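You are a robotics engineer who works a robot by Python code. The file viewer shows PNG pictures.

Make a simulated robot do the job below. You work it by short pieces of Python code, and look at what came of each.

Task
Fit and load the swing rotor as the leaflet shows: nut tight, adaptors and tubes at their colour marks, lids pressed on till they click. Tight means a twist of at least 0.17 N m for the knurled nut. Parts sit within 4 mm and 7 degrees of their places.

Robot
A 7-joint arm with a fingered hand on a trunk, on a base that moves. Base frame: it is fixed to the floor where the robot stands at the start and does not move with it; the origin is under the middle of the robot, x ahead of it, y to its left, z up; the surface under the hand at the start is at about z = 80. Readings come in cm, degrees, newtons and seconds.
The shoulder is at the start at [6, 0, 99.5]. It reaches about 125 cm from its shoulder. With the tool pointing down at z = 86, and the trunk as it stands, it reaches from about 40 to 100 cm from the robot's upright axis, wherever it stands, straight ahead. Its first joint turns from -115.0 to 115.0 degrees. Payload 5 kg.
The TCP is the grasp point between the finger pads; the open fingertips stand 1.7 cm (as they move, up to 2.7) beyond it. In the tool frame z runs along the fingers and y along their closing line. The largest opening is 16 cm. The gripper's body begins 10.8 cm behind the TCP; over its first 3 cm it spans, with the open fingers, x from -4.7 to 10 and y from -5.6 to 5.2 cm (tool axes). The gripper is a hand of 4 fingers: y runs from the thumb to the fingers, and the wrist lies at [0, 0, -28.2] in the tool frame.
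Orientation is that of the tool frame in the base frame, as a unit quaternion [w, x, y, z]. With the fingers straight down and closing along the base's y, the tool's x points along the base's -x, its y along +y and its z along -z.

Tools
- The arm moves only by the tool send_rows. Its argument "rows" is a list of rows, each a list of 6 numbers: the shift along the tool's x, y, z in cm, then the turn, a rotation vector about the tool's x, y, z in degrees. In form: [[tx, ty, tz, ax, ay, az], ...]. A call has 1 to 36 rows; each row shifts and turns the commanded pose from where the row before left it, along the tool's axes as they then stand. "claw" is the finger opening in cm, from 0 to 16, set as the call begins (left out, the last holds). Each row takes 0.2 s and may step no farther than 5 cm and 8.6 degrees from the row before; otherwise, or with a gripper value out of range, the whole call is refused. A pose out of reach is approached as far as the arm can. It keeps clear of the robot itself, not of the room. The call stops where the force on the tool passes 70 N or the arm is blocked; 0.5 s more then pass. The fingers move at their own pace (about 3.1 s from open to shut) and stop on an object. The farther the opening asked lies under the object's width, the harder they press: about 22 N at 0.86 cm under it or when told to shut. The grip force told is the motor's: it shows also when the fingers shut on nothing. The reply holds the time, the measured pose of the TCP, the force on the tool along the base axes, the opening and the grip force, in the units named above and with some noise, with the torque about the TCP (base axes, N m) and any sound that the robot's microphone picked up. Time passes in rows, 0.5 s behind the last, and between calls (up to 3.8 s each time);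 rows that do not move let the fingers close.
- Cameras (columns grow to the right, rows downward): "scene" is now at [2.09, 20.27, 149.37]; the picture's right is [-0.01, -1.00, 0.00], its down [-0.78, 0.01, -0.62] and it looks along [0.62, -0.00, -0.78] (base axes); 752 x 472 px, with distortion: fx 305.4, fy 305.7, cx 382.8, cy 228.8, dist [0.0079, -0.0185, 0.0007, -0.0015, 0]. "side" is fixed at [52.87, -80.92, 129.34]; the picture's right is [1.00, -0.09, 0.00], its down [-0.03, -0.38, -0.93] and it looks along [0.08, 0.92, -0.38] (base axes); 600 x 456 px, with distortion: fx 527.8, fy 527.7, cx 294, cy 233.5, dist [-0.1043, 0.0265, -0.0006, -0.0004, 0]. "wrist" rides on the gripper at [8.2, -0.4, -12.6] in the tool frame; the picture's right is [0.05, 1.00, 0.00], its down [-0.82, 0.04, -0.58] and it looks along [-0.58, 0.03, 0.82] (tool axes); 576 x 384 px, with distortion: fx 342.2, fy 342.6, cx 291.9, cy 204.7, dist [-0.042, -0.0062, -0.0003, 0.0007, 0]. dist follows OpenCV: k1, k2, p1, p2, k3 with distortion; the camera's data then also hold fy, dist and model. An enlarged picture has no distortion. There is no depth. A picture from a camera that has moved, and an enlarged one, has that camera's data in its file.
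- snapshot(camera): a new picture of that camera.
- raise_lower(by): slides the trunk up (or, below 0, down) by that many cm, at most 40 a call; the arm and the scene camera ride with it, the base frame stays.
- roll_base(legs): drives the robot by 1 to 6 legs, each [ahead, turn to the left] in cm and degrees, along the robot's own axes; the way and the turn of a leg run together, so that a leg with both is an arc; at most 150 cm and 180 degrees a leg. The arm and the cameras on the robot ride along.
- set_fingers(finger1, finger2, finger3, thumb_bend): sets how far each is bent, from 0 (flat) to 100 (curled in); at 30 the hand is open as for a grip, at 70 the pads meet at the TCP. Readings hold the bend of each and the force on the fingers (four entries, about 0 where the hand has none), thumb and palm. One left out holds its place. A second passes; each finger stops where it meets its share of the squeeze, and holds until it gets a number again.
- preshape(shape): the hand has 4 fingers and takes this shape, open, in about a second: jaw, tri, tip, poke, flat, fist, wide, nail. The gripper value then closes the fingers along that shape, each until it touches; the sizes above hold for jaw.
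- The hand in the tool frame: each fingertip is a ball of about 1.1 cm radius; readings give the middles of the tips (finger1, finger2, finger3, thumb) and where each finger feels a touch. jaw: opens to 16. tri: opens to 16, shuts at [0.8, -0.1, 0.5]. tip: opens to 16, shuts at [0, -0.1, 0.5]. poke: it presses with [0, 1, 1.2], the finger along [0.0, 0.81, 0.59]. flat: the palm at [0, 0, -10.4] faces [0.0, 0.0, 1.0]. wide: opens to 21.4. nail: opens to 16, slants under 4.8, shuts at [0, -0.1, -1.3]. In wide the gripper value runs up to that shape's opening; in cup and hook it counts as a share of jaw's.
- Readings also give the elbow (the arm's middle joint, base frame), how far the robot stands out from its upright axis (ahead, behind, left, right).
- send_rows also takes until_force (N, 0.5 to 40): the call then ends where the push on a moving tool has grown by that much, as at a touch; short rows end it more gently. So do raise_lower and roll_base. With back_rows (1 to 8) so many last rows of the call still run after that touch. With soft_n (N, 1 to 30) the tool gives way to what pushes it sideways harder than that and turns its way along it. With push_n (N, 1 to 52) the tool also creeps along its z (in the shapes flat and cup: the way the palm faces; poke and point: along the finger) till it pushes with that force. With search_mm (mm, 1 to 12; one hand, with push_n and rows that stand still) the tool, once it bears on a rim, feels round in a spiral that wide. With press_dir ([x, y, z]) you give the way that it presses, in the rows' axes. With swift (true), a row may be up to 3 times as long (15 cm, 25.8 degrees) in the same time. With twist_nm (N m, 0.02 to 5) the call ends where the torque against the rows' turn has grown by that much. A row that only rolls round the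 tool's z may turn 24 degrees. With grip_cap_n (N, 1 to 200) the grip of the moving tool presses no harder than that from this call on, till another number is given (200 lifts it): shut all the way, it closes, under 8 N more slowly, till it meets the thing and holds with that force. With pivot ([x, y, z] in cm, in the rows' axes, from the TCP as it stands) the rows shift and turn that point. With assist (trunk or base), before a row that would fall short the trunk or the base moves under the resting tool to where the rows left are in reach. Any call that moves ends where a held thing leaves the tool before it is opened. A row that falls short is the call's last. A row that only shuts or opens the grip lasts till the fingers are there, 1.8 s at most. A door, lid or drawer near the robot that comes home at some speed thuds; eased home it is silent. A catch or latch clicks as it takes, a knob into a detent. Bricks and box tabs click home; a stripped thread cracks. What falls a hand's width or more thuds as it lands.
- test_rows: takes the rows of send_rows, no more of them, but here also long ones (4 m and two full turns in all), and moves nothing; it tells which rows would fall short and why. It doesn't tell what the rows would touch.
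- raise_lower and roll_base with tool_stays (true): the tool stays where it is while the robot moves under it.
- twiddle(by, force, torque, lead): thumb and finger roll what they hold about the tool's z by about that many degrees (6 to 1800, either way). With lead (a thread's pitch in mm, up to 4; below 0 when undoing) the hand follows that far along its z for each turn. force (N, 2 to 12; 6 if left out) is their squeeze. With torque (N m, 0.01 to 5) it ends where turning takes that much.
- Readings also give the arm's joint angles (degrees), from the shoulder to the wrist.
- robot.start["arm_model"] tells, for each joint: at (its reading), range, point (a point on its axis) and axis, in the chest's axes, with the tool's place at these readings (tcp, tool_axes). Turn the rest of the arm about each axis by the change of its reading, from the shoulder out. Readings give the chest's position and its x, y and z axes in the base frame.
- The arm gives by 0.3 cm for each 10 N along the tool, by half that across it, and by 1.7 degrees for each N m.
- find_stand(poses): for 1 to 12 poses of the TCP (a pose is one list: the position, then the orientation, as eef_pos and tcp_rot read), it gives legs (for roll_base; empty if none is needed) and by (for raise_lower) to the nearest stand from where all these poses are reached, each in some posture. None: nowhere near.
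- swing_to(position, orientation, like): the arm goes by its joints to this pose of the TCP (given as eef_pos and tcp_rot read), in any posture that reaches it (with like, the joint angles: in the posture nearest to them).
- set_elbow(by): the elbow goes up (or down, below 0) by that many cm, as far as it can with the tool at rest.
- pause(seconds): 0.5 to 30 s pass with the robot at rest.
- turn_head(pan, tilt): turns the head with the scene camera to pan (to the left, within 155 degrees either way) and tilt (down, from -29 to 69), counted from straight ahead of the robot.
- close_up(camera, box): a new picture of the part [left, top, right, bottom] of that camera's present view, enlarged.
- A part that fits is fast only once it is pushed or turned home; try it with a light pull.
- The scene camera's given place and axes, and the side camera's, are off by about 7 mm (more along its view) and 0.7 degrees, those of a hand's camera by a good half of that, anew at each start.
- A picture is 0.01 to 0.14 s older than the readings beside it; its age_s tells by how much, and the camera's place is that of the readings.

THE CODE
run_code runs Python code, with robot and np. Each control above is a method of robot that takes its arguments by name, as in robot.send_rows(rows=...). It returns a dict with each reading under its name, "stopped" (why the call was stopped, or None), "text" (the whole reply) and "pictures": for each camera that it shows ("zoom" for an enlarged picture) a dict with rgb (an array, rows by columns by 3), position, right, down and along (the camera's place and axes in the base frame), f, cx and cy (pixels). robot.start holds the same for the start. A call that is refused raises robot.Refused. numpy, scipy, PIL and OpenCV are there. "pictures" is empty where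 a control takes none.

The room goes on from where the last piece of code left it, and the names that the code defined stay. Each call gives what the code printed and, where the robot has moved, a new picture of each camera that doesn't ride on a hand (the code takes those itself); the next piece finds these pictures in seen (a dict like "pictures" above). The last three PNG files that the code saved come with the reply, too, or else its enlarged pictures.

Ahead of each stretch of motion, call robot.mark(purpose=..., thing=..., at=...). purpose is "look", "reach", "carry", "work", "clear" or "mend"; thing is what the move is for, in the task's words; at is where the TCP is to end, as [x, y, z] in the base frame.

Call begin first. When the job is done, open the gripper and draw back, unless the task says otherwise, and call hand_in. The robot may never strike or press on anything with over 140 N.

Request:
begin()

```text
The code runs in /workdir/runs/start0.
time_s: 0.0
eef_pos: [62.9, -10.97, 117.01]
tcp_rot: [0.0, 0.001, 1.0, 0.001]
ft_force: [0.3, -0.3, 0.0]
ft_torque: [-0.02, 0.01, -0.03]
finger_gap: 15.99
grip_force: 0.0
shape: jaw
bend: [30.0, 30.0, 30.0, 30.0]
finger forces: [0.0, 0.0, 0.1, 0.0, 0.0, 0.1]
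fingertips: [[3.0, 9.04, 0.66], [-0.03, 8.93, 0.7], [-3.03, 9.07, 0.63], [0.0, -9.2, 0.38]]
joint angles: [24.5, 8.9, 15.5, 90.6, -2.3, 80.8, -98.8]
elbow: [17.31, -3.91, 148.18]
trunk travel left (down, up): [-35.0, 64.0]
robot x, y, heading: [0.08, 0.08, -0.1]
stands out: [67.9, 31.0, 35.0, 35.0]
chest position: [-0.07, 0.08, 99.46]
chest axes: [[1.0, 0.0, -0.0001], [0.0, 1.0, 0.0], [0.0001, 0.0, 1.0]]
head pan, tilt: [-0.4, 51.4]
at 0 s; pictures: scene, side
```

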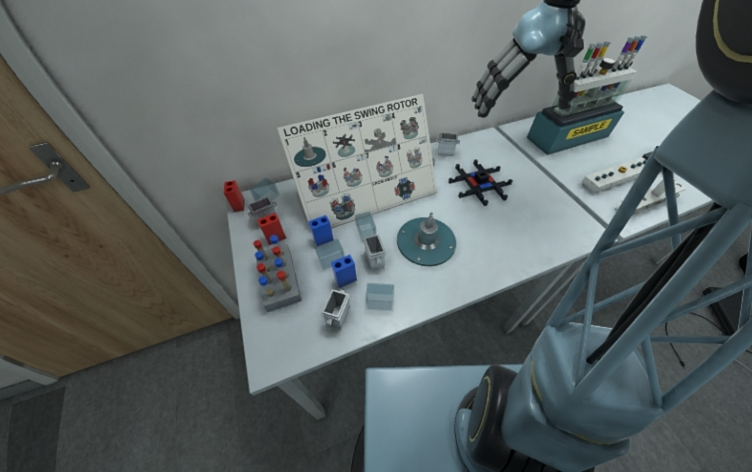

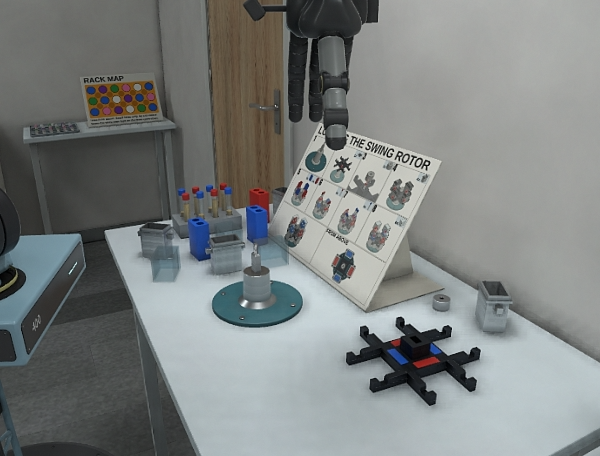

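```python
from PIL import Image
print(robot.start.keys())
for k,v in robot.start['pictures'].items(): print(k,{a:b for a,b in v.items() if a!='rgb'})
print(robot.start['arm_model'])
def save(p,name):
    Image.fromarray(p['rgb'] if isinstance(p,dict) else p).save(name)
r=robot.close_up(camera='scene',box=[270,85,450,235]); z=r['pictures']['zoom']; print(z['rgb'].shape,{a:b for a,b in z.items() if a!='rgb'}); save(z,'a.png')
r=robot.close_up(camera='side',box=[260,115,450,320]); save(r['pictures']['zoom'],'b.png')
r=robot.close_up(camera='scene',box=[210,165,410,340]); save(r['pictures']['zoom'],'c.png')
```

```text
dict_keys(['stopped', 'text', 'time_s', 'eef_pos', 'tcp_rot', 'ft_force', 'ft_torque', 'finger_gap', 'grip_force', 'shape', 'bend', 'finger forces', 'fingertips', 'joint angles', 'elbow', 'trunk travel left (down, up)', 'robot x, y, heading', 'stands out', 'chest position', 'chest axes', 'head pan, tilt', 'pictures', 'arm_model'])
scene {'position': array([  2.09,  20.27, 149.37]), 'right': array([-0.0078, -1.    ,  0.    ]), 'down': array([-0.7816,  0.0061, -0.6238]), 'along': array([ 0.6238, -0.0049, -0.7816]), 'f': 305.4, 'cx': 382.8, 'cy': 228.8, 'fy': 305.7, 'dist': array([ 0.0079, -0.0185,  0.0007, -0.0015,  0.    ]), 'model': 'radial', 'age_s': 0.042}
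wrist {'position': array([ 54.73, -11.5 , 129.48]), 'right': array([-5.220e-02,  9.987e-01, -1.000e-04]), 'down': array([0.8153, 0.0427, 0.5774]), 'along': array([ 0.5767,  0.0301, -0.8164]), 'f': 342.2, 'cx': 291.9, 'cy': 204.7, 'fy': 342.6, 'dist': array([-0.042 , -0.0062, -0.0003,  0.0007,  0.    ]), 'model': 'radial', 'age_s': 0.027}
side {'position': array([ 52.87, -80.92, 129.34]), 'right': array([ 0.9961, -0.0878,  0.    ]), 'down': array([-0.0331, -0.375 , -0.9265]), 'along': array([ 0.0814,  0.9229, -0.3764]), 'f': 527.8, 'cx': 294.0, 'cy': 233.5, 'fy': 527.7, 'dist': array([-0.1043,  0.0265, -0.0006, -0.0004,  0.    ]), 'model': 'radial', 'age_s': 0.028}
{'at': [24.48, 8.9, 15.52, 90.61, -2.33, 80.8, -98.77], 'range': [[-112.0, 112.0], [-18.0, 155.0], [-147.0, 147.0], [2.0, 147.0], [-164.0, 164.0], [-115.0, 115.0], [-172.0, 172.0]], 'point': [[5.99, 0.0, -9.99], [5.99, 0.0, 0.01], [8.1, -0.96, 14.8], [17.24, -3.86, 48.68], [32.28, -6.36, 50.59], [62.85, -11.06, 45.59], [62.86, -11.05, 38.59]], 'axis': [[0.0001, 0.0, -1.0], [0.4144, 0.9101, 0.0], [0.1407, -0.0641, 0.988], [0.1587, 0.9865, 0.0414], [0.9757, -0.1502, -0.1595], [0.1524, 0.9883, 0.0013], [0.0005, 0.0012, -1.0]], 'slides': [False, False, False, False, False, False, False], 'tcp': [62.87, -11.03, 17.42], 'tool_axes': [[-1.0, -0.0001, -0.0005], [-0.0001, 1.0, 0.0012], [0.0005, 0.0012, -1.0]]}
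(472, 752, 3) {'position': array([  2.09,  20.27, 149.37]), 'right': array([-0.0078, -1.    ,  0.    ]), 'down': array([-0.7816,  0.0061, -0.6238]), 'along': array([ 0.6238, -0.0049, -0.7816]), 'f': 960.0, 'cx': 446.9, 'cy': 452.0, 'age_s': 0.042}
at 0 s; pictures: a.png, b.png, c.png
```

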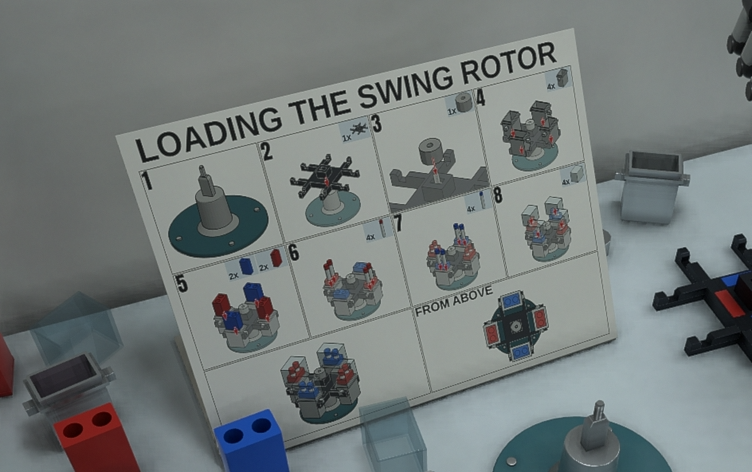

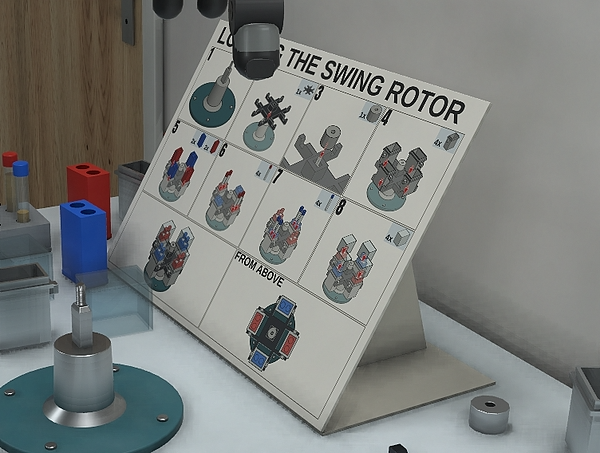

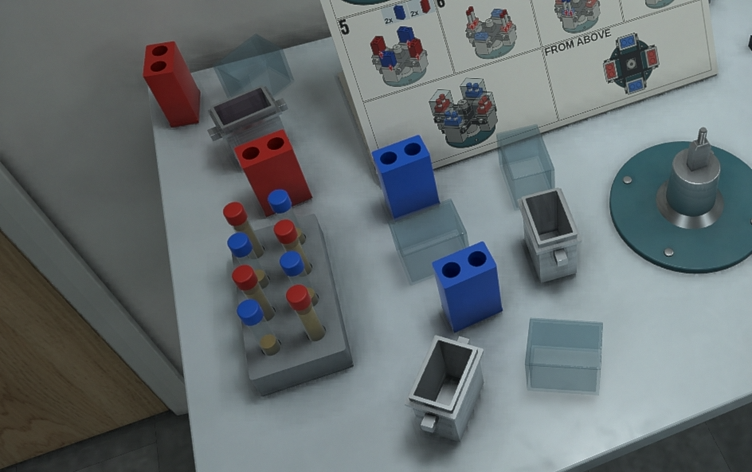

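```python
def cu(cam,box,name=None):
    z=robot.close_up(camera=cam,box=box)['pictures']['zoom']
    if name: save(z,name)
    return z
z1=cu('scene',[285,105,375,165],'a.png')
z2=cu('scene',[355,100,440,165],'b.png')
z3=cu('scene',[295,155,440,230],'c.png')
```

```text
at 0 s; pictures: a.png, b.png, c.png
```

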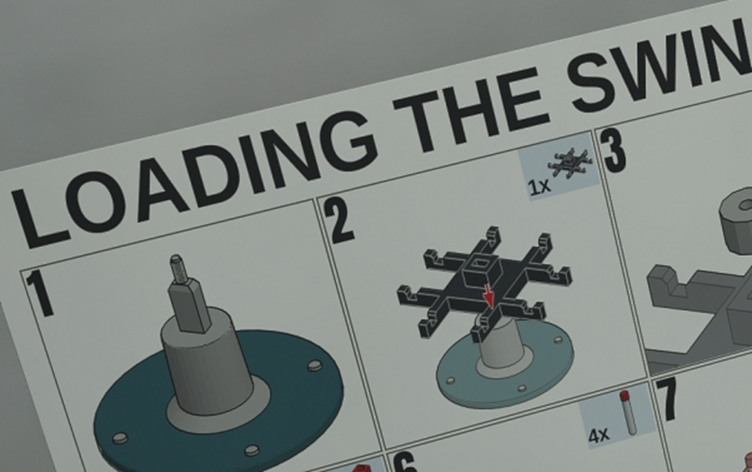

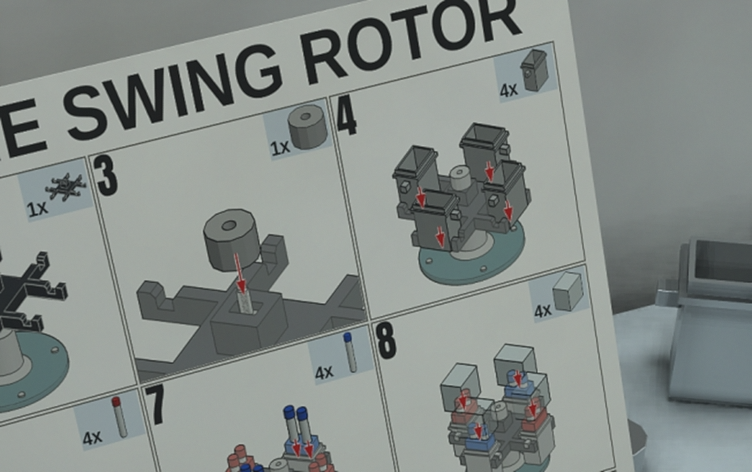

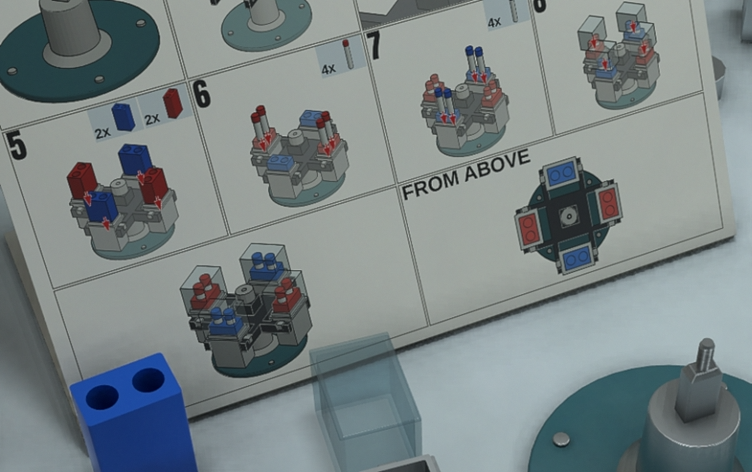

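```python
z1=cu('side',[335,285,525,420],'a.png')
z2=cu('side',[195,215,325,335],'b.png')
z3=cu('side',[125,170,305,300],'c.png')
```

```text
at 0 s; pictures: a.png, b.png, c.png
```

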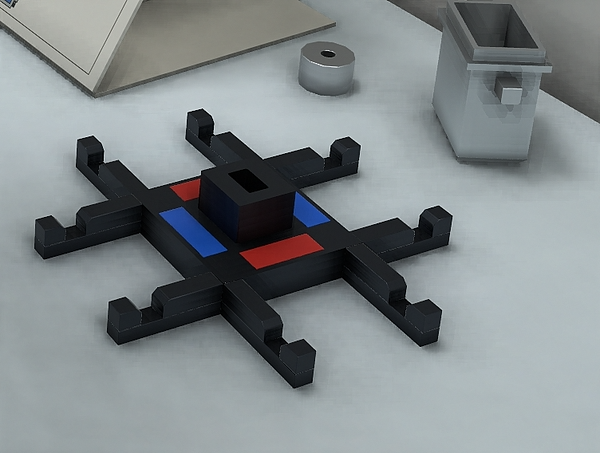

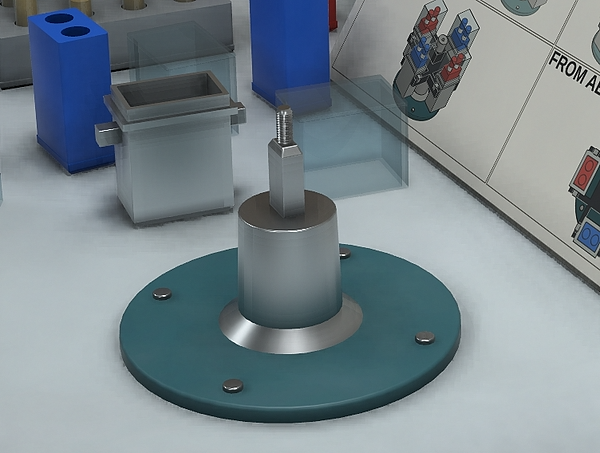

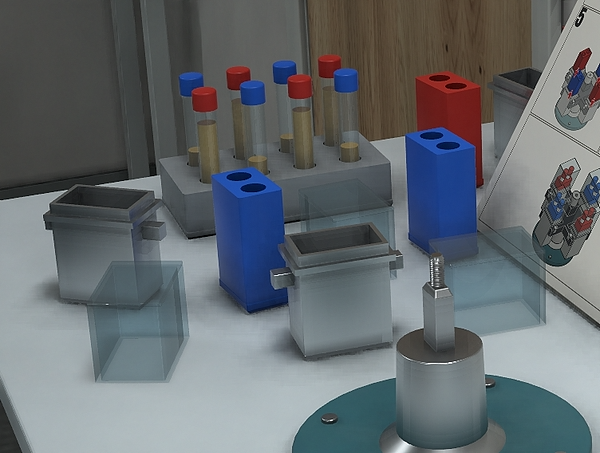

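```python
z1=cu('scene',[420,120,540,210],'a.png')
z2=cu('scene',[360,195,480,275],'b.png')
w=robot.snapshot(camera='wrist')['pictures']['wrist']; save(w,'c.png')
```

```text
at 0 s; pictures: a.png, b.png, c.png
```

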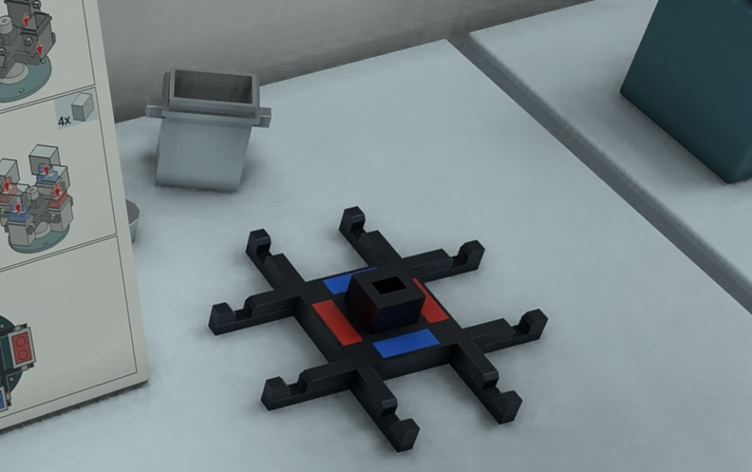

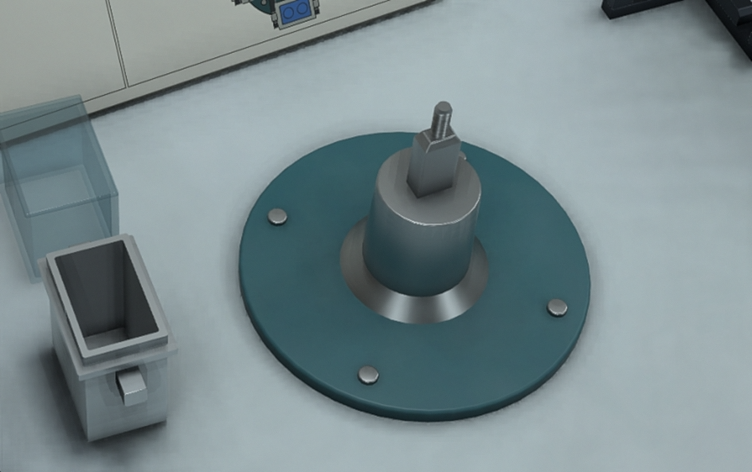

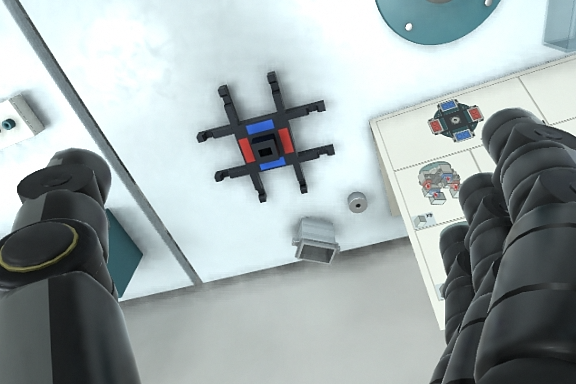

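```python
import cv2, pickle, os
from scipy.spatial.transform import Rotation as Rot
from scipy.optimize import least_squares
np.set_printoptions(precision=3,suppress=True,linewidth=150)
def camR(p): 
    R=np.array([p['right'],p['down'],p['along']],float).T
    u,s,vt=np.linalg.svd(R); return u@vt
PIC={}
def cu(cam,box,name=None,key=None):
    r=robot.close_up(camera=cam,box=[float(b) for b in box])
    z=r['pictures']['zoom']; z['cam']=cam; z['box']=box
    z['eef']=r.get('eef_pos'); z['rot']=r.get('tcp_rot')
    if name: save(z,name)
    if key: PIC[key]=z
    return z
r=robot.close_up(camera='wrist',box=[185,60,350,210]); print(r.keys()); print(r['text'])
z=cu('wrist',[160,60,385,210],'a.png','w0_rot')
z=cu('wrist',[270,175,405,275],'b.png','w0_nut')
z=cu('wrist',[360,0,576,144],'c.png','w0_sp')
for k,z in PIC.items(): print(k,z['rgb'].shape,{a:b for a,b in z.items() if a!='rgb'})
```

```text
dict_keys(['stopped', 'text', '2.53 times; it has an f, cx and cy of its own', 'pictures'])
2.53 times; it has an f, cx and cy of its own
w0_rot (384, 576, 3) {'position': array([ 54.73, -11.5 , 129.48]), 'right': array([-0.052,  0.999, -0.   ]), 'down': array([0.815, 0.043, 0.577]), 'along': array([ 0.577,  0.03 , -0.816]), 'f': 863.9, 'cx': 338.5, 'cy': 370.3, 'age_s': 0.027, 'cam': 'wrist', 'box': [160, 60, 385, 210], 'eef': None, 'rot': None}
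w0_nut (384, 576, 3) {'position': array([ 54.73, -11.5 , 129.48]), 'right': array([-0.052,  0.999, -0.   ]), 'down': array([0.815, 0.043, 0.577]), 'along': array([ 0.577,  0.03 , -0.816]), 'f': 1307.6, 'cx': 112.5, 'cy': 113.8, 'age_s': 0.027, 'cam': 'wrist', 'box': [270, 175, 405, 275], 'eef': None, 'rot': None}
w0_sp (384, 576, 3) {'position': array([ 54.73, -11.5 , 129.48]), 'right': array([-0.052,  0.999, -0.   ]), 'down': array([0.815, 0.043, 0.577]), 'along': array([ 0.577,  0.03 , -0.816]), 'f': 844.2, 'cx': -167.3, 'cy': 534.0, 'age_s': 0.027, 'cam': 'wrist', 'box': [360, 0, 576, 144], 'eef': None, 'rot': None}
at 0 s; pictures: a.png, b.png, c.png
```

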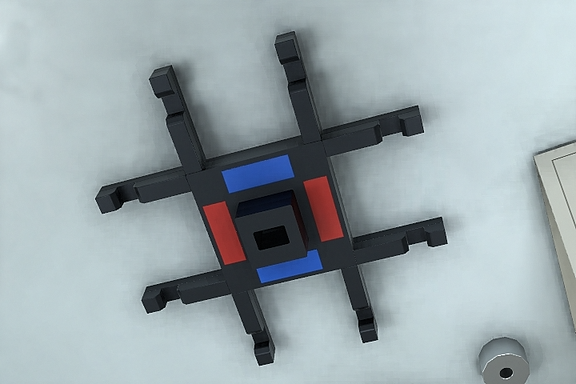

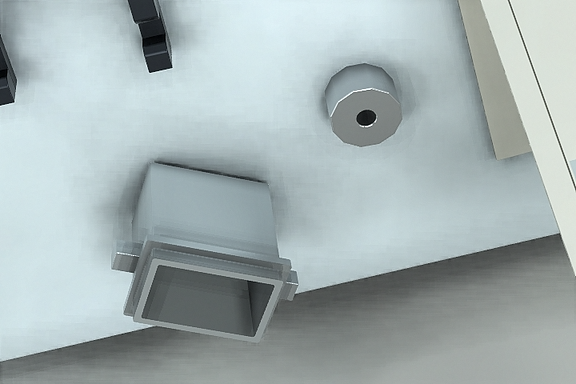

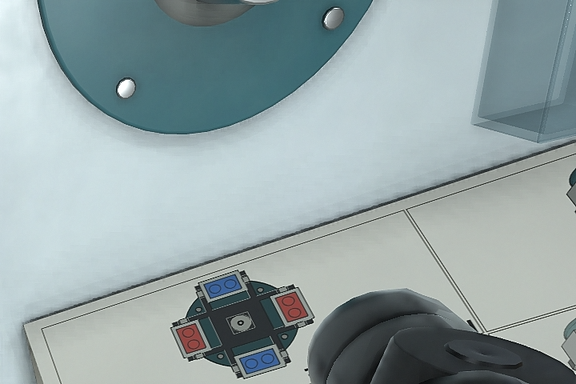

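```python
def proj(p,P,raw=False):
    P=np.atleast_2d(np.asarray(P,float)); R,t=campose(p,raw)
    q=(P-t)@R; x=q[:,0]/q[:,2]; y=q[:,1]/q[:,2]
    if 'dist' in p:
        k1,k2,p1,p2,k3=p['dist']; r2=x*x+y*y; s=1+k1*r2+k2*r2*r2+k3*r2**3
        x,y=x*s+2*p1*x*y+p2*(r2+2*x*x), y*s+p1*(r2+2*y*y)+2*p2*x*y
    return np.c_[p['f']*x+p['cx'],p.get('fy',p['f'])*y+p['cy']]
COR={'scene':np.zeros(6),'side':np.zeros(6),'wrist':np.zeros(6)}  # cam-frame shift (cm), rotvec (deg)
def campose(p,raw=False):
    if 'R0' not in p: p['R0']=camR(p)
    R=p['R0']; t=np.asarray(p['position'],float)
    if raw or 'cam' not in p: return R,t
    c=COR[p['cam']]
    return R@Rot.from_rotvec(np.radians(c[3:])).as_matrix(), t+R@c[:3]
def ray(p,uv):
    R,t=campose(p); uv=np.asarray(uv,float)
    if 'dist' in p:
        K=np.array([[p['f'],0,p['cx']],[0,p['fy'],p['cy']],[0,0,1]])
        x,y=cv2.undistortPoints(uv.reshape(1,1,2),K,np.asarray(p['dist'],float)).ravel()
    else: x,y=(uv[0]-p['cx'])/p['f'],(uv[1]-p['cy'])/p['f']
    d=R@np.array([x,y,1]); return t,d/np.linalg.norm(d)
def onz(p,uv,z):
    t,d=ray(p,uv); return t+d*(z-t[2])/d[2]
def tri(*obs):
    A=np.zeros((3,3)); b=np.zeros(3); L=[]
    for p,uv in obs:
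        t,d=ray(p,uv); M=np.eye(3)-np.outer(d,d); A+=M; b+=M@t; L.append((t,M))
    X=np.linalg.solve(A,b); return X,[round(float(np.linalg.norm(M@(X-t))),2) for t,M in L]
FULL={}
def snap(cam,key=None):
    r=robot.snapshot(camera=cam); p=r['pictures'][cam]; p['cam']=cam; FULL[cam]=p
    if key: PIC[key]=p
    return p
for c in ['scene','side','wrist']: snap(c,c+'0')
def look(cam,P,zoom=6,name=None,key=None,fresh=True):
    p=snap(cam) if fresh else FULL[cam]
    H,W=p['rgb'].shape[:2]; u,v=proj(p,P)[0]; w,h=W/zoom/2,H/zoom/2
    u=min(max(u,w),W-w); v=min(max(v,h),H-h)
    return cu(cam,[u-w,v-h,u+w,v+h],name,key)
def grid(img,s=1.0,step=50):
    im=cv2.resize(img,None,fx=s,fy=s,interpolation=cv2.INTER_CUBIC) if s!=1 else img.copy()
    H,W=img.shape[:2]
    for x in range(0,W,step):
        X=int((x+.5)*s); cv2.line(im,(X,0),(X,8),(255,255,0),1); cv2.putText(im,str(x),(X+2,20),0,0.4,(255,255,0),1)
    for y in range(0,H,step):
        Y=int((y+.5)*s); cv2.line(im,(0,Y),(8,Y),(255,255,0),1); cv2.putText(im,str(y),(10,Y+4),0,0.4,(255,255,0),1)
    return im
def gam(img,g=0.6): return (255*(img/255.)**g).astype(np.uint8)
X,e=tri((FULL['scene'],(482,174)),(FULL['side'],(414,341)),(FULL['wrist'],(266,152))); print(X,e)
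a=look('scene',X-[0,0,2],6,key='sc_rot'); b=look('side',X-[0,0,2],4,key='si_rot'); c=look('wrist',X-[0,0,2],2.7,key='wr_rot')
save(gam(a['rgb']),'a.png'); save(gam(b['rgb']),'b.png'); save(gam(c['rgb']),'c.png')
```

```text
[ 77.987 -13.404  82.764] [0.67, 0.3, 0.81]
at 0 s; pictures: a.png, b.png, c.png
```

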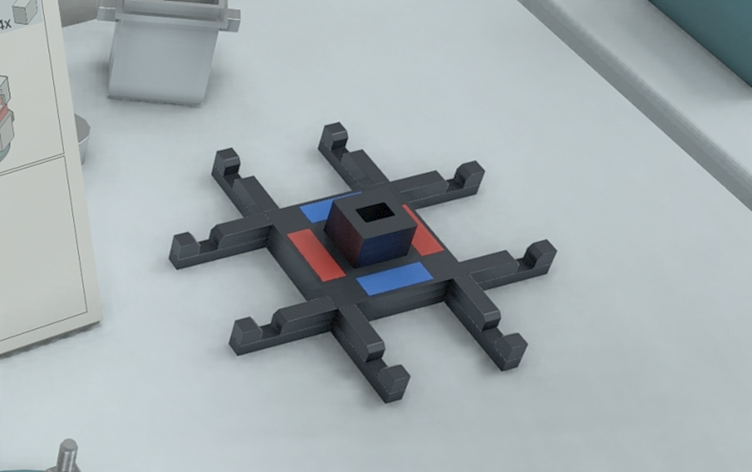

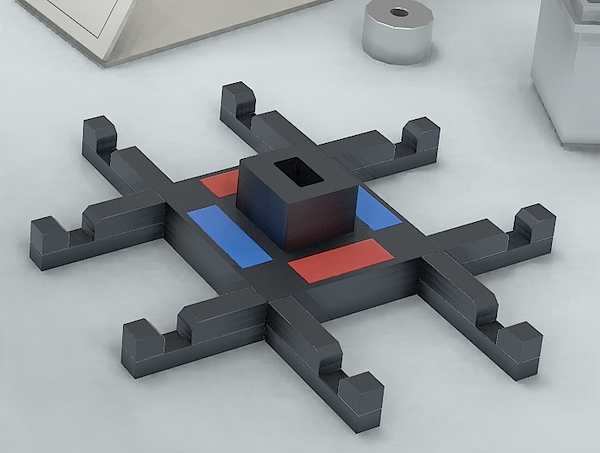

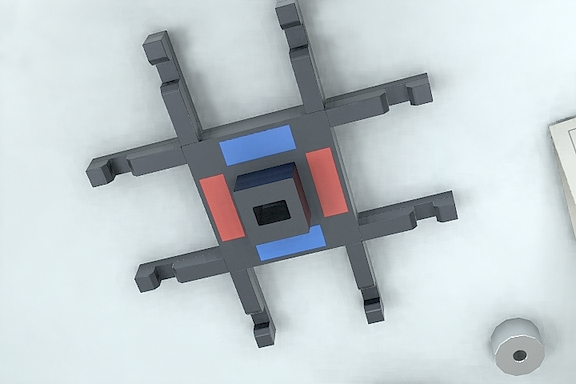

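```python
a,b,c=PIC['sc_rot'],PIC['si_rot'],PIC['wr_rot']
def T(name,*o):
    X,e=tri(*o); print(name,X,e); return X
# red mark near (-y), corners
T('r1',(b,(288,262)),(c,(200,179)))
T('r2',(b,(311,283)),(c,(219,243)) )
T('hub1',(a,(333,200)),(b,(306,143)),(c,(302,229)))
for nm,uv in dict(a=(236,193),b=(293,178),c=(303,229),d=(247,245)).items(): print(nm,onz(c,uv,83))
for nm,uv in dict(a=(240,161),b=(287,203),c=(358,185),d=(306,143)).items(): print(nm,onz(b,uv,83))
save(grid(gam(b['rgb']),2),'b.png'); save(grid(gam(c['rgb']),2),'c.png'); save(grid(gam(a['rgb'][100:420,150:580]),2.6),'a.png')
```

```text
r1 [ 76.256 -18.273  82.557] [0.21, 0.21]
r2 [ 78.937 -17.396  81.644] [1.77, 1.77]
hub1 [ 78.96  -11.573  82.909] [0.83, 0.38, 0.98]
a [ 77.022 -16.263  83.   ]
b [ 75.958 -13.123  83.   ]
c [ 79.06  -12.489  83.   ]
d [ 80.258 -15.68   83.   ]
a [ 75.875 -12.113  83.   ]
b [ 76.912 -15.198  83.   ]
c [ 80.135 -14.224  83.   ]
d [ 78.987 -11.041  83.   ]
at 0 s; pictures: b.png, c.png, a.png
```

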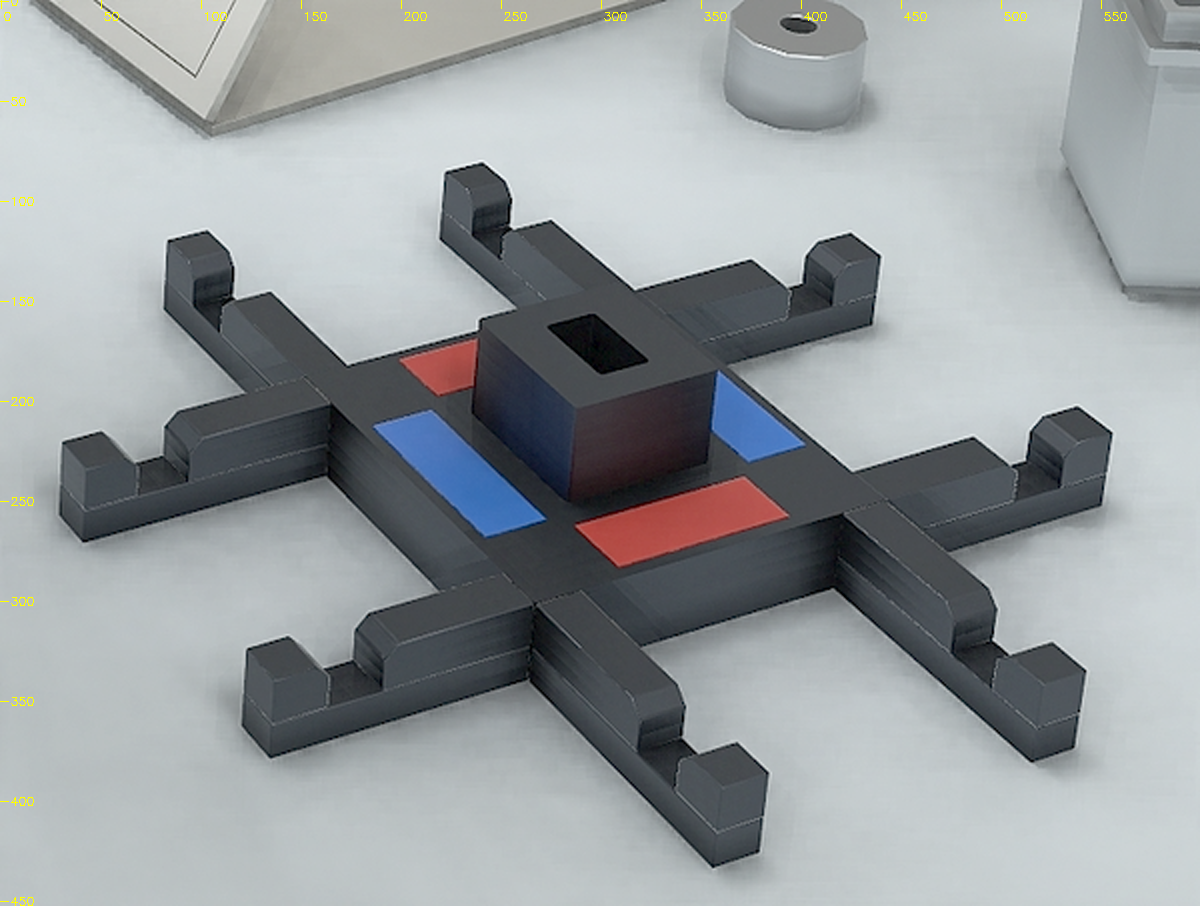

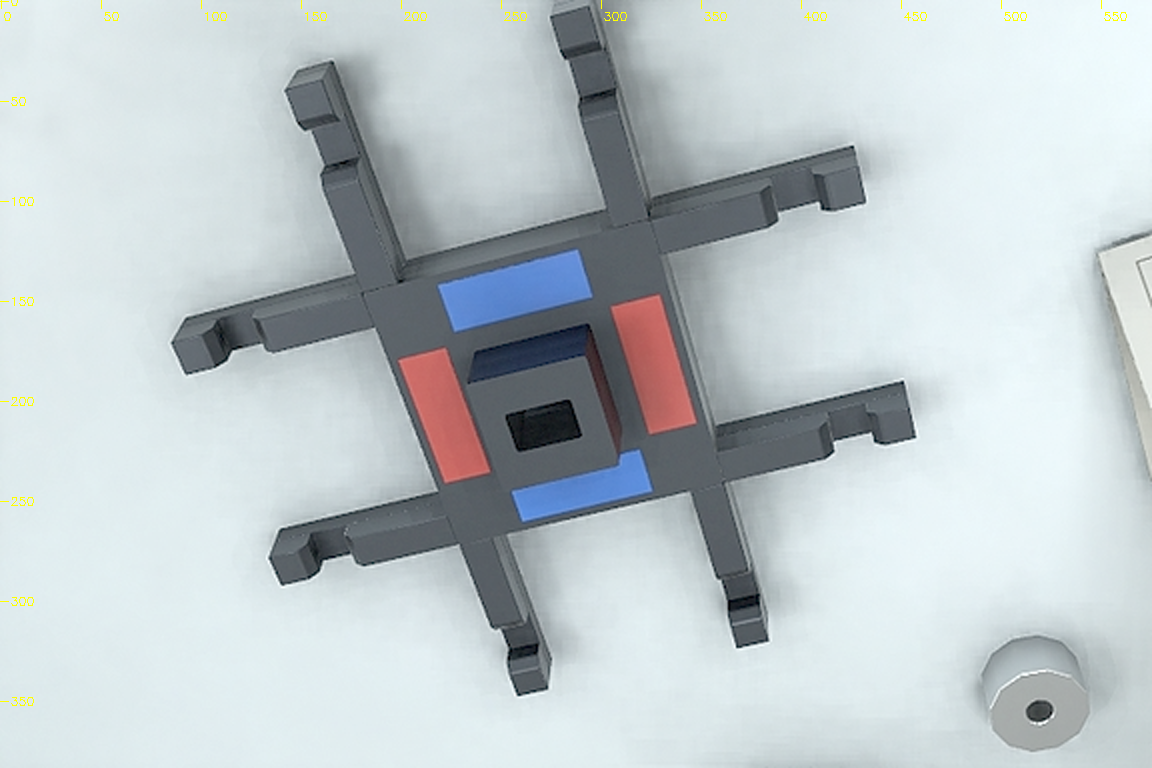

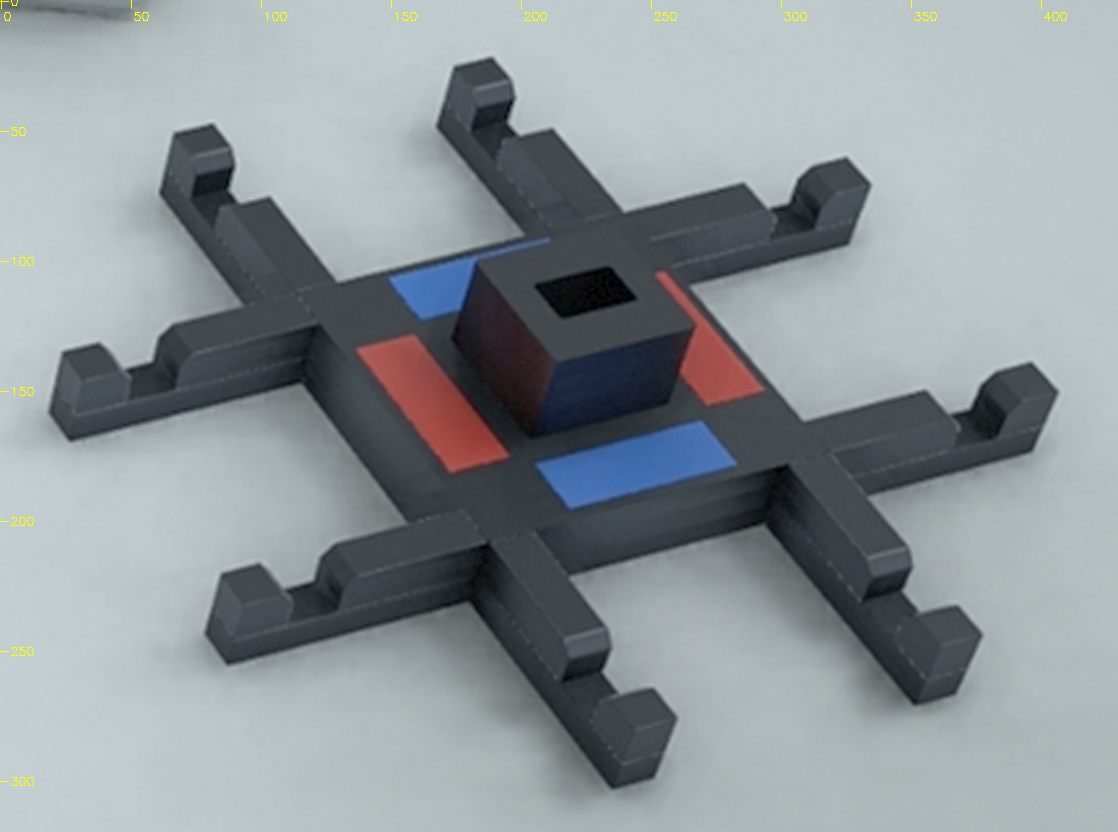

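```python
from scipy.spatial import ConvexHull
from scipy.ndimage import map_coordinates
def rz(d): return Rot.from_euler('z',d,degrees=True).as_matrix()
class M:
    def __init__(s): s.V=[]; s.E=[]; s.S=[]
    def prism(s,A,B,solid=True,side=True,a=True,b=True):
        n=len(A); o=len(s.V); s.V+=[list(x) for x in A]+[list(x) for x in B]
        for i in range(n):
            j=(i+1)%n
            if a: s.E.append((o+i,o+j))
            if b: s.E.append((o+n+i,o+n+j))
            if side: s.E.append((o+i,o+n+i))
        if solid: s.S.append(list(range(o,o+2*n)))
    def box(s,x0,x1,y0,y1,z0,z1,R=None,**k):
        q=[(x0,y0),(x1,y0),(x1,y1),(x0,y1)]
        A=np.array([(x,y,z0) for x,y in q]); B=np.array([(x,y,z1) for x,y in q])
        if R is not None: A=A@R.T; B=B@R.T
        s.prism(A,B,**k)
    def loop(s,A):
        n=len(A); o=len(s.V); s.V+=[list(x) for x in A]; s.E+=[(o+i,o+(i+1)%n) for i in range(n)]
    def rect(s,x0,x1,y0,y1,z,R=None):
        A=np.array([(x0,y0,z),(x1,y0,z),(x1,y1,z),(x0,y1,z)]); s.loop(A if R is None else A@R.T)
    def circ(s,x,y,r,z,n=24): s.loop([(x+r*np.cos(t),y+r*np.sin(t),z) for t in np.arange(n)*2*np.pi/n])
    def cyl(s,x,y,r0,r1,z0,z1,n=24,ph=0,**k):
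        t=np.arange(n)*2*np.pi/n+ph; k.setdefault('side',False)
        s.prism(np.c_[x+r0*np.cos(t),y+r0*np.sin(t),z0+0*t],np.c_[x+r1*np.cos(t),y+r1*np.sin(t),z1+0*t],**k)
    def done(s): s.V=np.array(s.V,float); s.E=np.array(s.E); return s
RK=[rz(90*k) for k in range(4)]
def m_rotor(d):
    m=M(); W,aw,L,H,hs,s0,s1,h,HT=[d['r_'+k] for k in 'W aw L H hs s0 s1 h HT'.split()]; ch=0.3
    m.box(-W,W,-W,W,0,H,side=False); m.box(-h,h,-h,h,H,HT); m.rect(-d['r_hx'],d['r_hx'],-d['r_hy'],d['r_hy'],HT)
    for R in RK:
        m.rect(d['r_m0'],d['r_m1'],-d['r_mw'],d['r_mw'],H+0.02,R)
        for y0,y1 in((W-aw,W),(-W,-W+aw)):
            m.box(W,L,y0,y1,0,hs,R,b=False)
            for pr in ([(W,hs),(s0,hs),(s0,H-ch),(s0-ch,H),(W,H)],[(s1,hs),(L,hs),(L,H),(s1+ch,H),(s1,H-ch)]):
                m.prism(np.array([(x,y0,z) for x,z in pr])@R.T,np.array([(x,y1,z) for x,z in pr])@R.T)
    return m.done()
def pose_V(m,pose):
    pose=np.asarray(pose,float)
    R=rz(pose[3])
    if len(pose)>4: R=Rot.from_rotvec(np.radians([pose[4],pose[5],0])).as_matrix()@R
    return m.V@R.T+pose[:3]
def visible(P,t,V,S,eps=0.03):
    vis=np.ones(len(P),bool); D=t-P
    for idx in S:
        try: eq=ConvexHull(V[idx]).equations
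        except Exception: continue
        a=P@eq[:,:3].T+eq[:,3]+eps; b=D@eq[:,:3].T
        with np.errstate(divide='ignore',invalid='ignore'): tt=-a/b
        lo=np.where(b<0,tt,-np.inf).max(1); hi=np.where(b>0,tt,np.inf).min(1)
        vis&=~(np.maximum(lo,0)<np.minimum(hi,1))
    return vis
def samples(p,m,V,sp=5):
    uv=proj(p,V); ei=[];ts=[]
    for k,(i,j) in enumerate(m.E):
        l=np.linalg.norm(uv[i]-uv[j])
        if l<2.5 or l>5000: continue
        n=max(1,int(l/sp)); ei+=[k]*n; ts+=list((np.arange(n)+.5)/n)
    ei=np.array(ei,int); ts=np.array(ts)[:,None]
    P=V[m.E[ei,0]]*(1-ts)+V[m.E[ei,1]]*ts
    ok=visible(P,campose(p)[1],V,m.S); q=proj(p,P); H,W=p['rgb'].shape[:2]
    ok&=(q[:,0]>4)&(q[:,0]<W-5)&(q[:,1]>4)&(q[:,1]<H-5)
    if 'mask' in p: ok&=p['mask'][np.clip(q[:,1].astype(int),0,H-1),np.clip(q[:,0].astype(int),0,W-1)]
    tg=uv[m.E[ei,1]]-uv[m.E[ei,0]]; tg/=np.linalg.norm(tg,axis=1)[:,None]
    return ei[ok],ts[ok],q[ok],tg[ok]
def assoc(p,m,V,k=4,thr=3.0,sp=5):
    ei,ts,q,tg=samples(p,m,V,sp); nr=np.c_[-tg[:,1],tg[:,0]]
    if 'g' not in p: p['g']=cv2.GaussianBlur((255*(p['rgb']/255.)**0.75).astype(np.float32),(0,0),0.7)
    s=np.arange(-k-1,k+1.01,0.5); pr=np.zeros((len(q),len(s),3))
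    for o in(-1.5,0,1.5):
        Q=q[:,None]+nr[:,None]*s[None,:,None]+o*tg[:,None]
        for c in range(3): pr[:,:,c]+=map_coordinates(p['g'][:,:,c],[Q[...,1],Q[...,0]],order=1,mode='nearest')/3
    g=np.linalg.norm(pr[:,2:]-pr[:,:-2],axis=2)/1.73; s=s[1:-1]
    pk=np.zeros_like(g); pk[:,1:-1]=np.where((g[:,1:-1]>=g[:,2:])&(g[:,1:-1]>g[:,:-2])&(g[:,1:-1]>thr),np.sqrt(g[:,1:-1]),0)
    i=(pk*np.exp(-0.5*(s/(0.8*k))**2)).argmax(1); r=np.arange(len(q)); ok=pk[r,i]>0; i=np.clip(i,1,len(s)-2)
    den=g[r,i-1]-2*g[r,i]+g[r,i+1]; off=s[i]+0.25*(g[r,i-1]-g[r,i+1])/np.where(np.abs(den)<1e-6,-1,den)
    return ei[ok],ts[ok],(q+nr*off[:,None])[ok],nr[ok],len(q)
def draw(p,items,s=1.5,g=0.7,crop=None):
    im=cv2.resize(gam(p['rgb'],g),None,fx=s,fy=s,interpolation=cv2.INTER_CUBIC)
    for m,pose in items:
        V=pose_V(m,pose); ei,ts,q,tg=samples(p,m,V,3)
        for x,y in q: cv2.circle(im,(int(round(((x+.5)*s-.5)*16)),int(round(((y+.5)*s-.5)*16))),10,(0,255,0),-1,cv2.LINE_AA,4)
    if crop is not None: im=im[int(crop[1]*s):int(crop[3]*s),int(crop[0]*s):int(crop[2]*s)]
    return im
D=dict(r_W=4.1,r_aw=1.0,r_L=9.7,r_H=1.8,r_hs=0.8,r_s0=7.2,r_s1=8.4,r_h=1.65,r_HT=4,r_hx=.6,r_hy=.9,r_m0=2.4,r_m1=3.6,r_mw=1.9)
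def px2(x,y): return ((x+.5)/2-.5,(y+.5)/2-.5)
def pa(x,y): return ((x+.5)/2.6-.5+150,(y+.5)/2.6-.5+100)
obs=[(b,px2(*uv),e) for uv,e in [((714,866),'-W,-L,0'),((759,852),'-W+aw,-L,0'),((768,773),'-W+aw,-L,H'),((1033,761),'W-aw,-L,0'),((1075,747),'W,-L,0'),((1085,671),'W,-L,H'),((270,757),'-L,-W,0'),((243,724),'-L,-W+aw,0'),((247,647),'-L,-W+aw,H'),((84,541),'-L,W-aw,0'),((60,513),'-L,W,0'),((62,441),'-L,W,H'),((1103,503),'L,-W,0'),((1112,430),'L,-W,H'),((872,323),'L,W-aw,0'),((851,233),'L,W,H'),((165,308),'-W,L,0'),((167,240),'-W,L,H'),((483,163),'W,L,H'),((576,407),'-h,-h,HT'),((717,370),'h,-h,HT'),((480,321),'-h,h,HT'),((569,502),'-h,-h,H'),((547,322),'-hx,hy,HT'),((598,313),'hx,hy,HT'),((649,362),'hx,-hy,HT'),((600,375),'-hx,-hy,HT'),((329,704),'-s1,-W,hs'),((383,688),'-s0,-W,hs'),((576,524),'-mw,-m0,H'),((620,567),'-mw,-m1,H'),((789,516),'mw,-m1,H')]]
obs+=[(c,px2(*uv),e) for uv,e in [((439,285),'-m1,-mw,H'),((578,250),'-m1,mw,H'),((696,423),'mw,m1,H'),((445,483),'mw,-m1,H'),((522,521),'m1,-mw,H'),((185,374),'-W+aw,-L,H'),((283,585),'W,-L,H'),((915,436),'W,L,H'),((853,146),'-W,L,0'),((333,61),'-L,-W+aw,0'),((738,647),'L,W-aw,H'),((468,383),'-h,-h,HT'),((618,464),'h,h,HT')]]
obs+=[(a,pa(*uv),e) for uv,e in [((228,664),'-W,L,0'),((69,440),'W-aw,L,0'),((614,788),'-L,W,0'),((957,694),'-L,-W,0'),((1058,392),'-W,-L,H'),((847,157),'W,-L,H'),((492,57),'L,-W,H'),((174,133),'L,W,H'),((554,361),'-h,h,HT'),((695,324),'-h,-h,HT'),((569,508),'-m1,mw,H'),((737,463),'-m1,-mw,H')]]
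keys=list(D)
def f(x):
    d={k[2:]:v for k,v in zip(keys,x[4:])}
    for i,cn in enumerate(COR): COR[cn]=x[4+len(keys)+6*i:][:6]
    r=[]
    for p,uv,e in obs: r+=list(proj(p,rz(x[3])@np.array(eval(e,{},d))+x[:3])[0]-uv)
    for cn in COR: r+=list(COR[cn]/(np.array([.4,.4,.6,.4,.4,.4])*(0.55 if cn=='wrist' else 1)))
    return np.array(r)
s=least_squares(f,np.r_[78,-13.5,79.5,18,list(D.values()),np.zeros(18)]); print(np.abs(f(s.x)).max(),s.x[:4]); D.update(dict(zip(keys,s.x[4:]))); print({k:round(v,2) for k,v in D.items()},COR)
POSE={'rotor':s.x[:4].copy()}
save(draw(b,[(m_rotor(D),POSE['rotor'])],2),'b.png')
```

```text
2.387163325393402 [ 77.519 -14.232  80.004  18.066]
{'r_W': np.float64(4.06), 'r_aw': np.float64(0.98), 'r_L': np.float64(9.77), 'r_H': np.float64(1.75), 'r_hs': np.float64(0.8), 'r_s0': np.float64(7.38), 'r_s1': np.float64(8.55), 'r_h': np.float64(1.66), 'r_HT': np.float64(3.93), 'r_hx': np.float64(0.59), 'r_hy': np.float64(0.92), 'r_m0': np.float64(2.36), 'r_m1': np.float64(3.79), 'r_mw': np.float64(2.0)} {'scene': array([ 0.073, -0.161, -0.945,  0.385,  0.616,  0.494]), 'side': array([-0.004, -0.03 ,  0.465,  0.047,  0.062,  0.2  ]), 'wrist': array([-0.041, -0.038,  0.256,  0.149,  0.043, -0.248])}
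at 0 s; pictures: b.png
```

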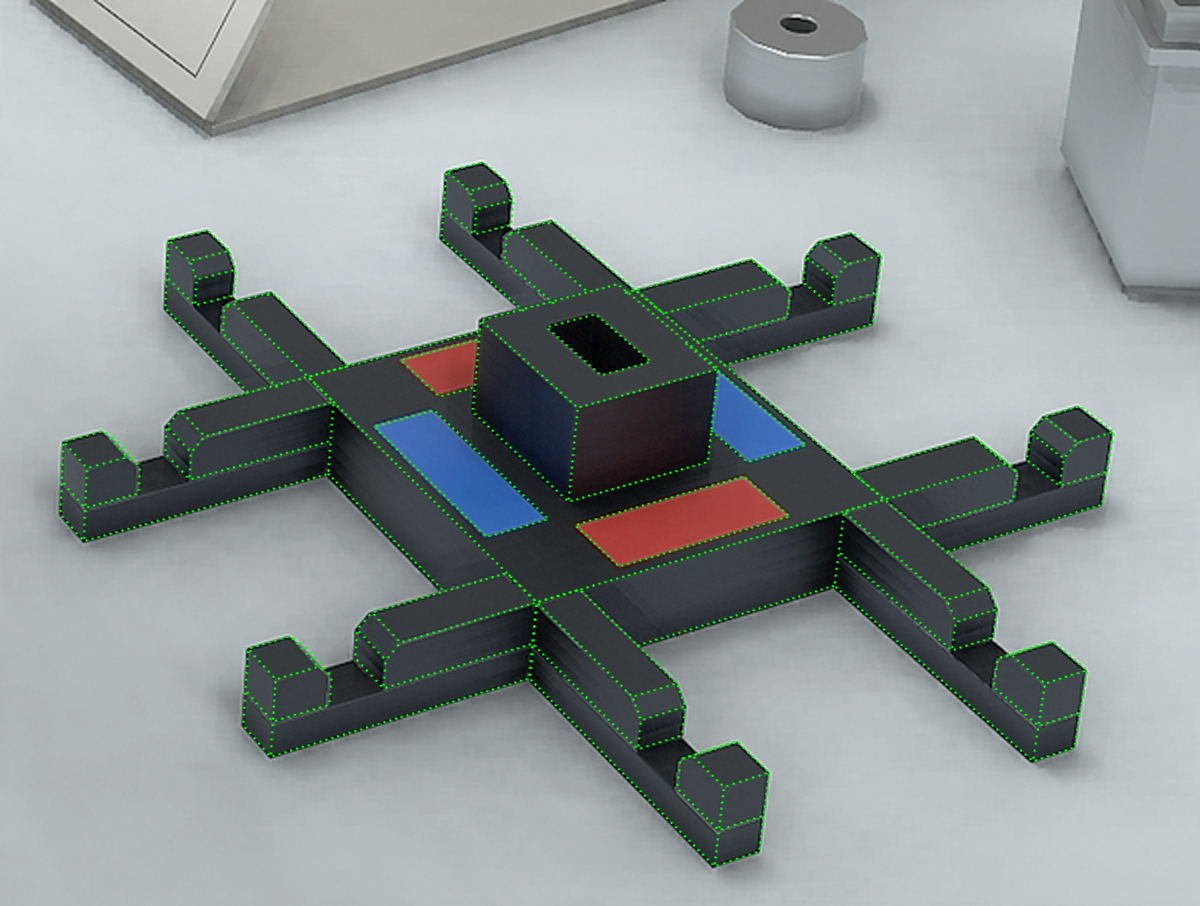

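```python
S0,I0,W0=FULL['scene'],FULL['side'],FULL['wrist']
X=T('stud',(S0,(430.5,213)),(I0,(256,240)))
a=look('scene',X-[0,0,7],6,key='sc_sp'); b=look('side',X-[0,0,6.5],4.6,key='si_sp'); b2=look('side',X-[0,0,4],6,key='si_sp2')
save(grid(gam(a['rgb'],.8),1.6),'a.png'); save(grid(gam(b['rgb'],.8),2),'b.png')
b3=cu('side',[236,230,276,290]); save(b3,'c.png'); print(b3['f'])
```

```text
stud [53.656  6.832 92.462] [0.3, 0.3]
3977.8
at 0 s; pictures: a.png, b.png, c.png
```

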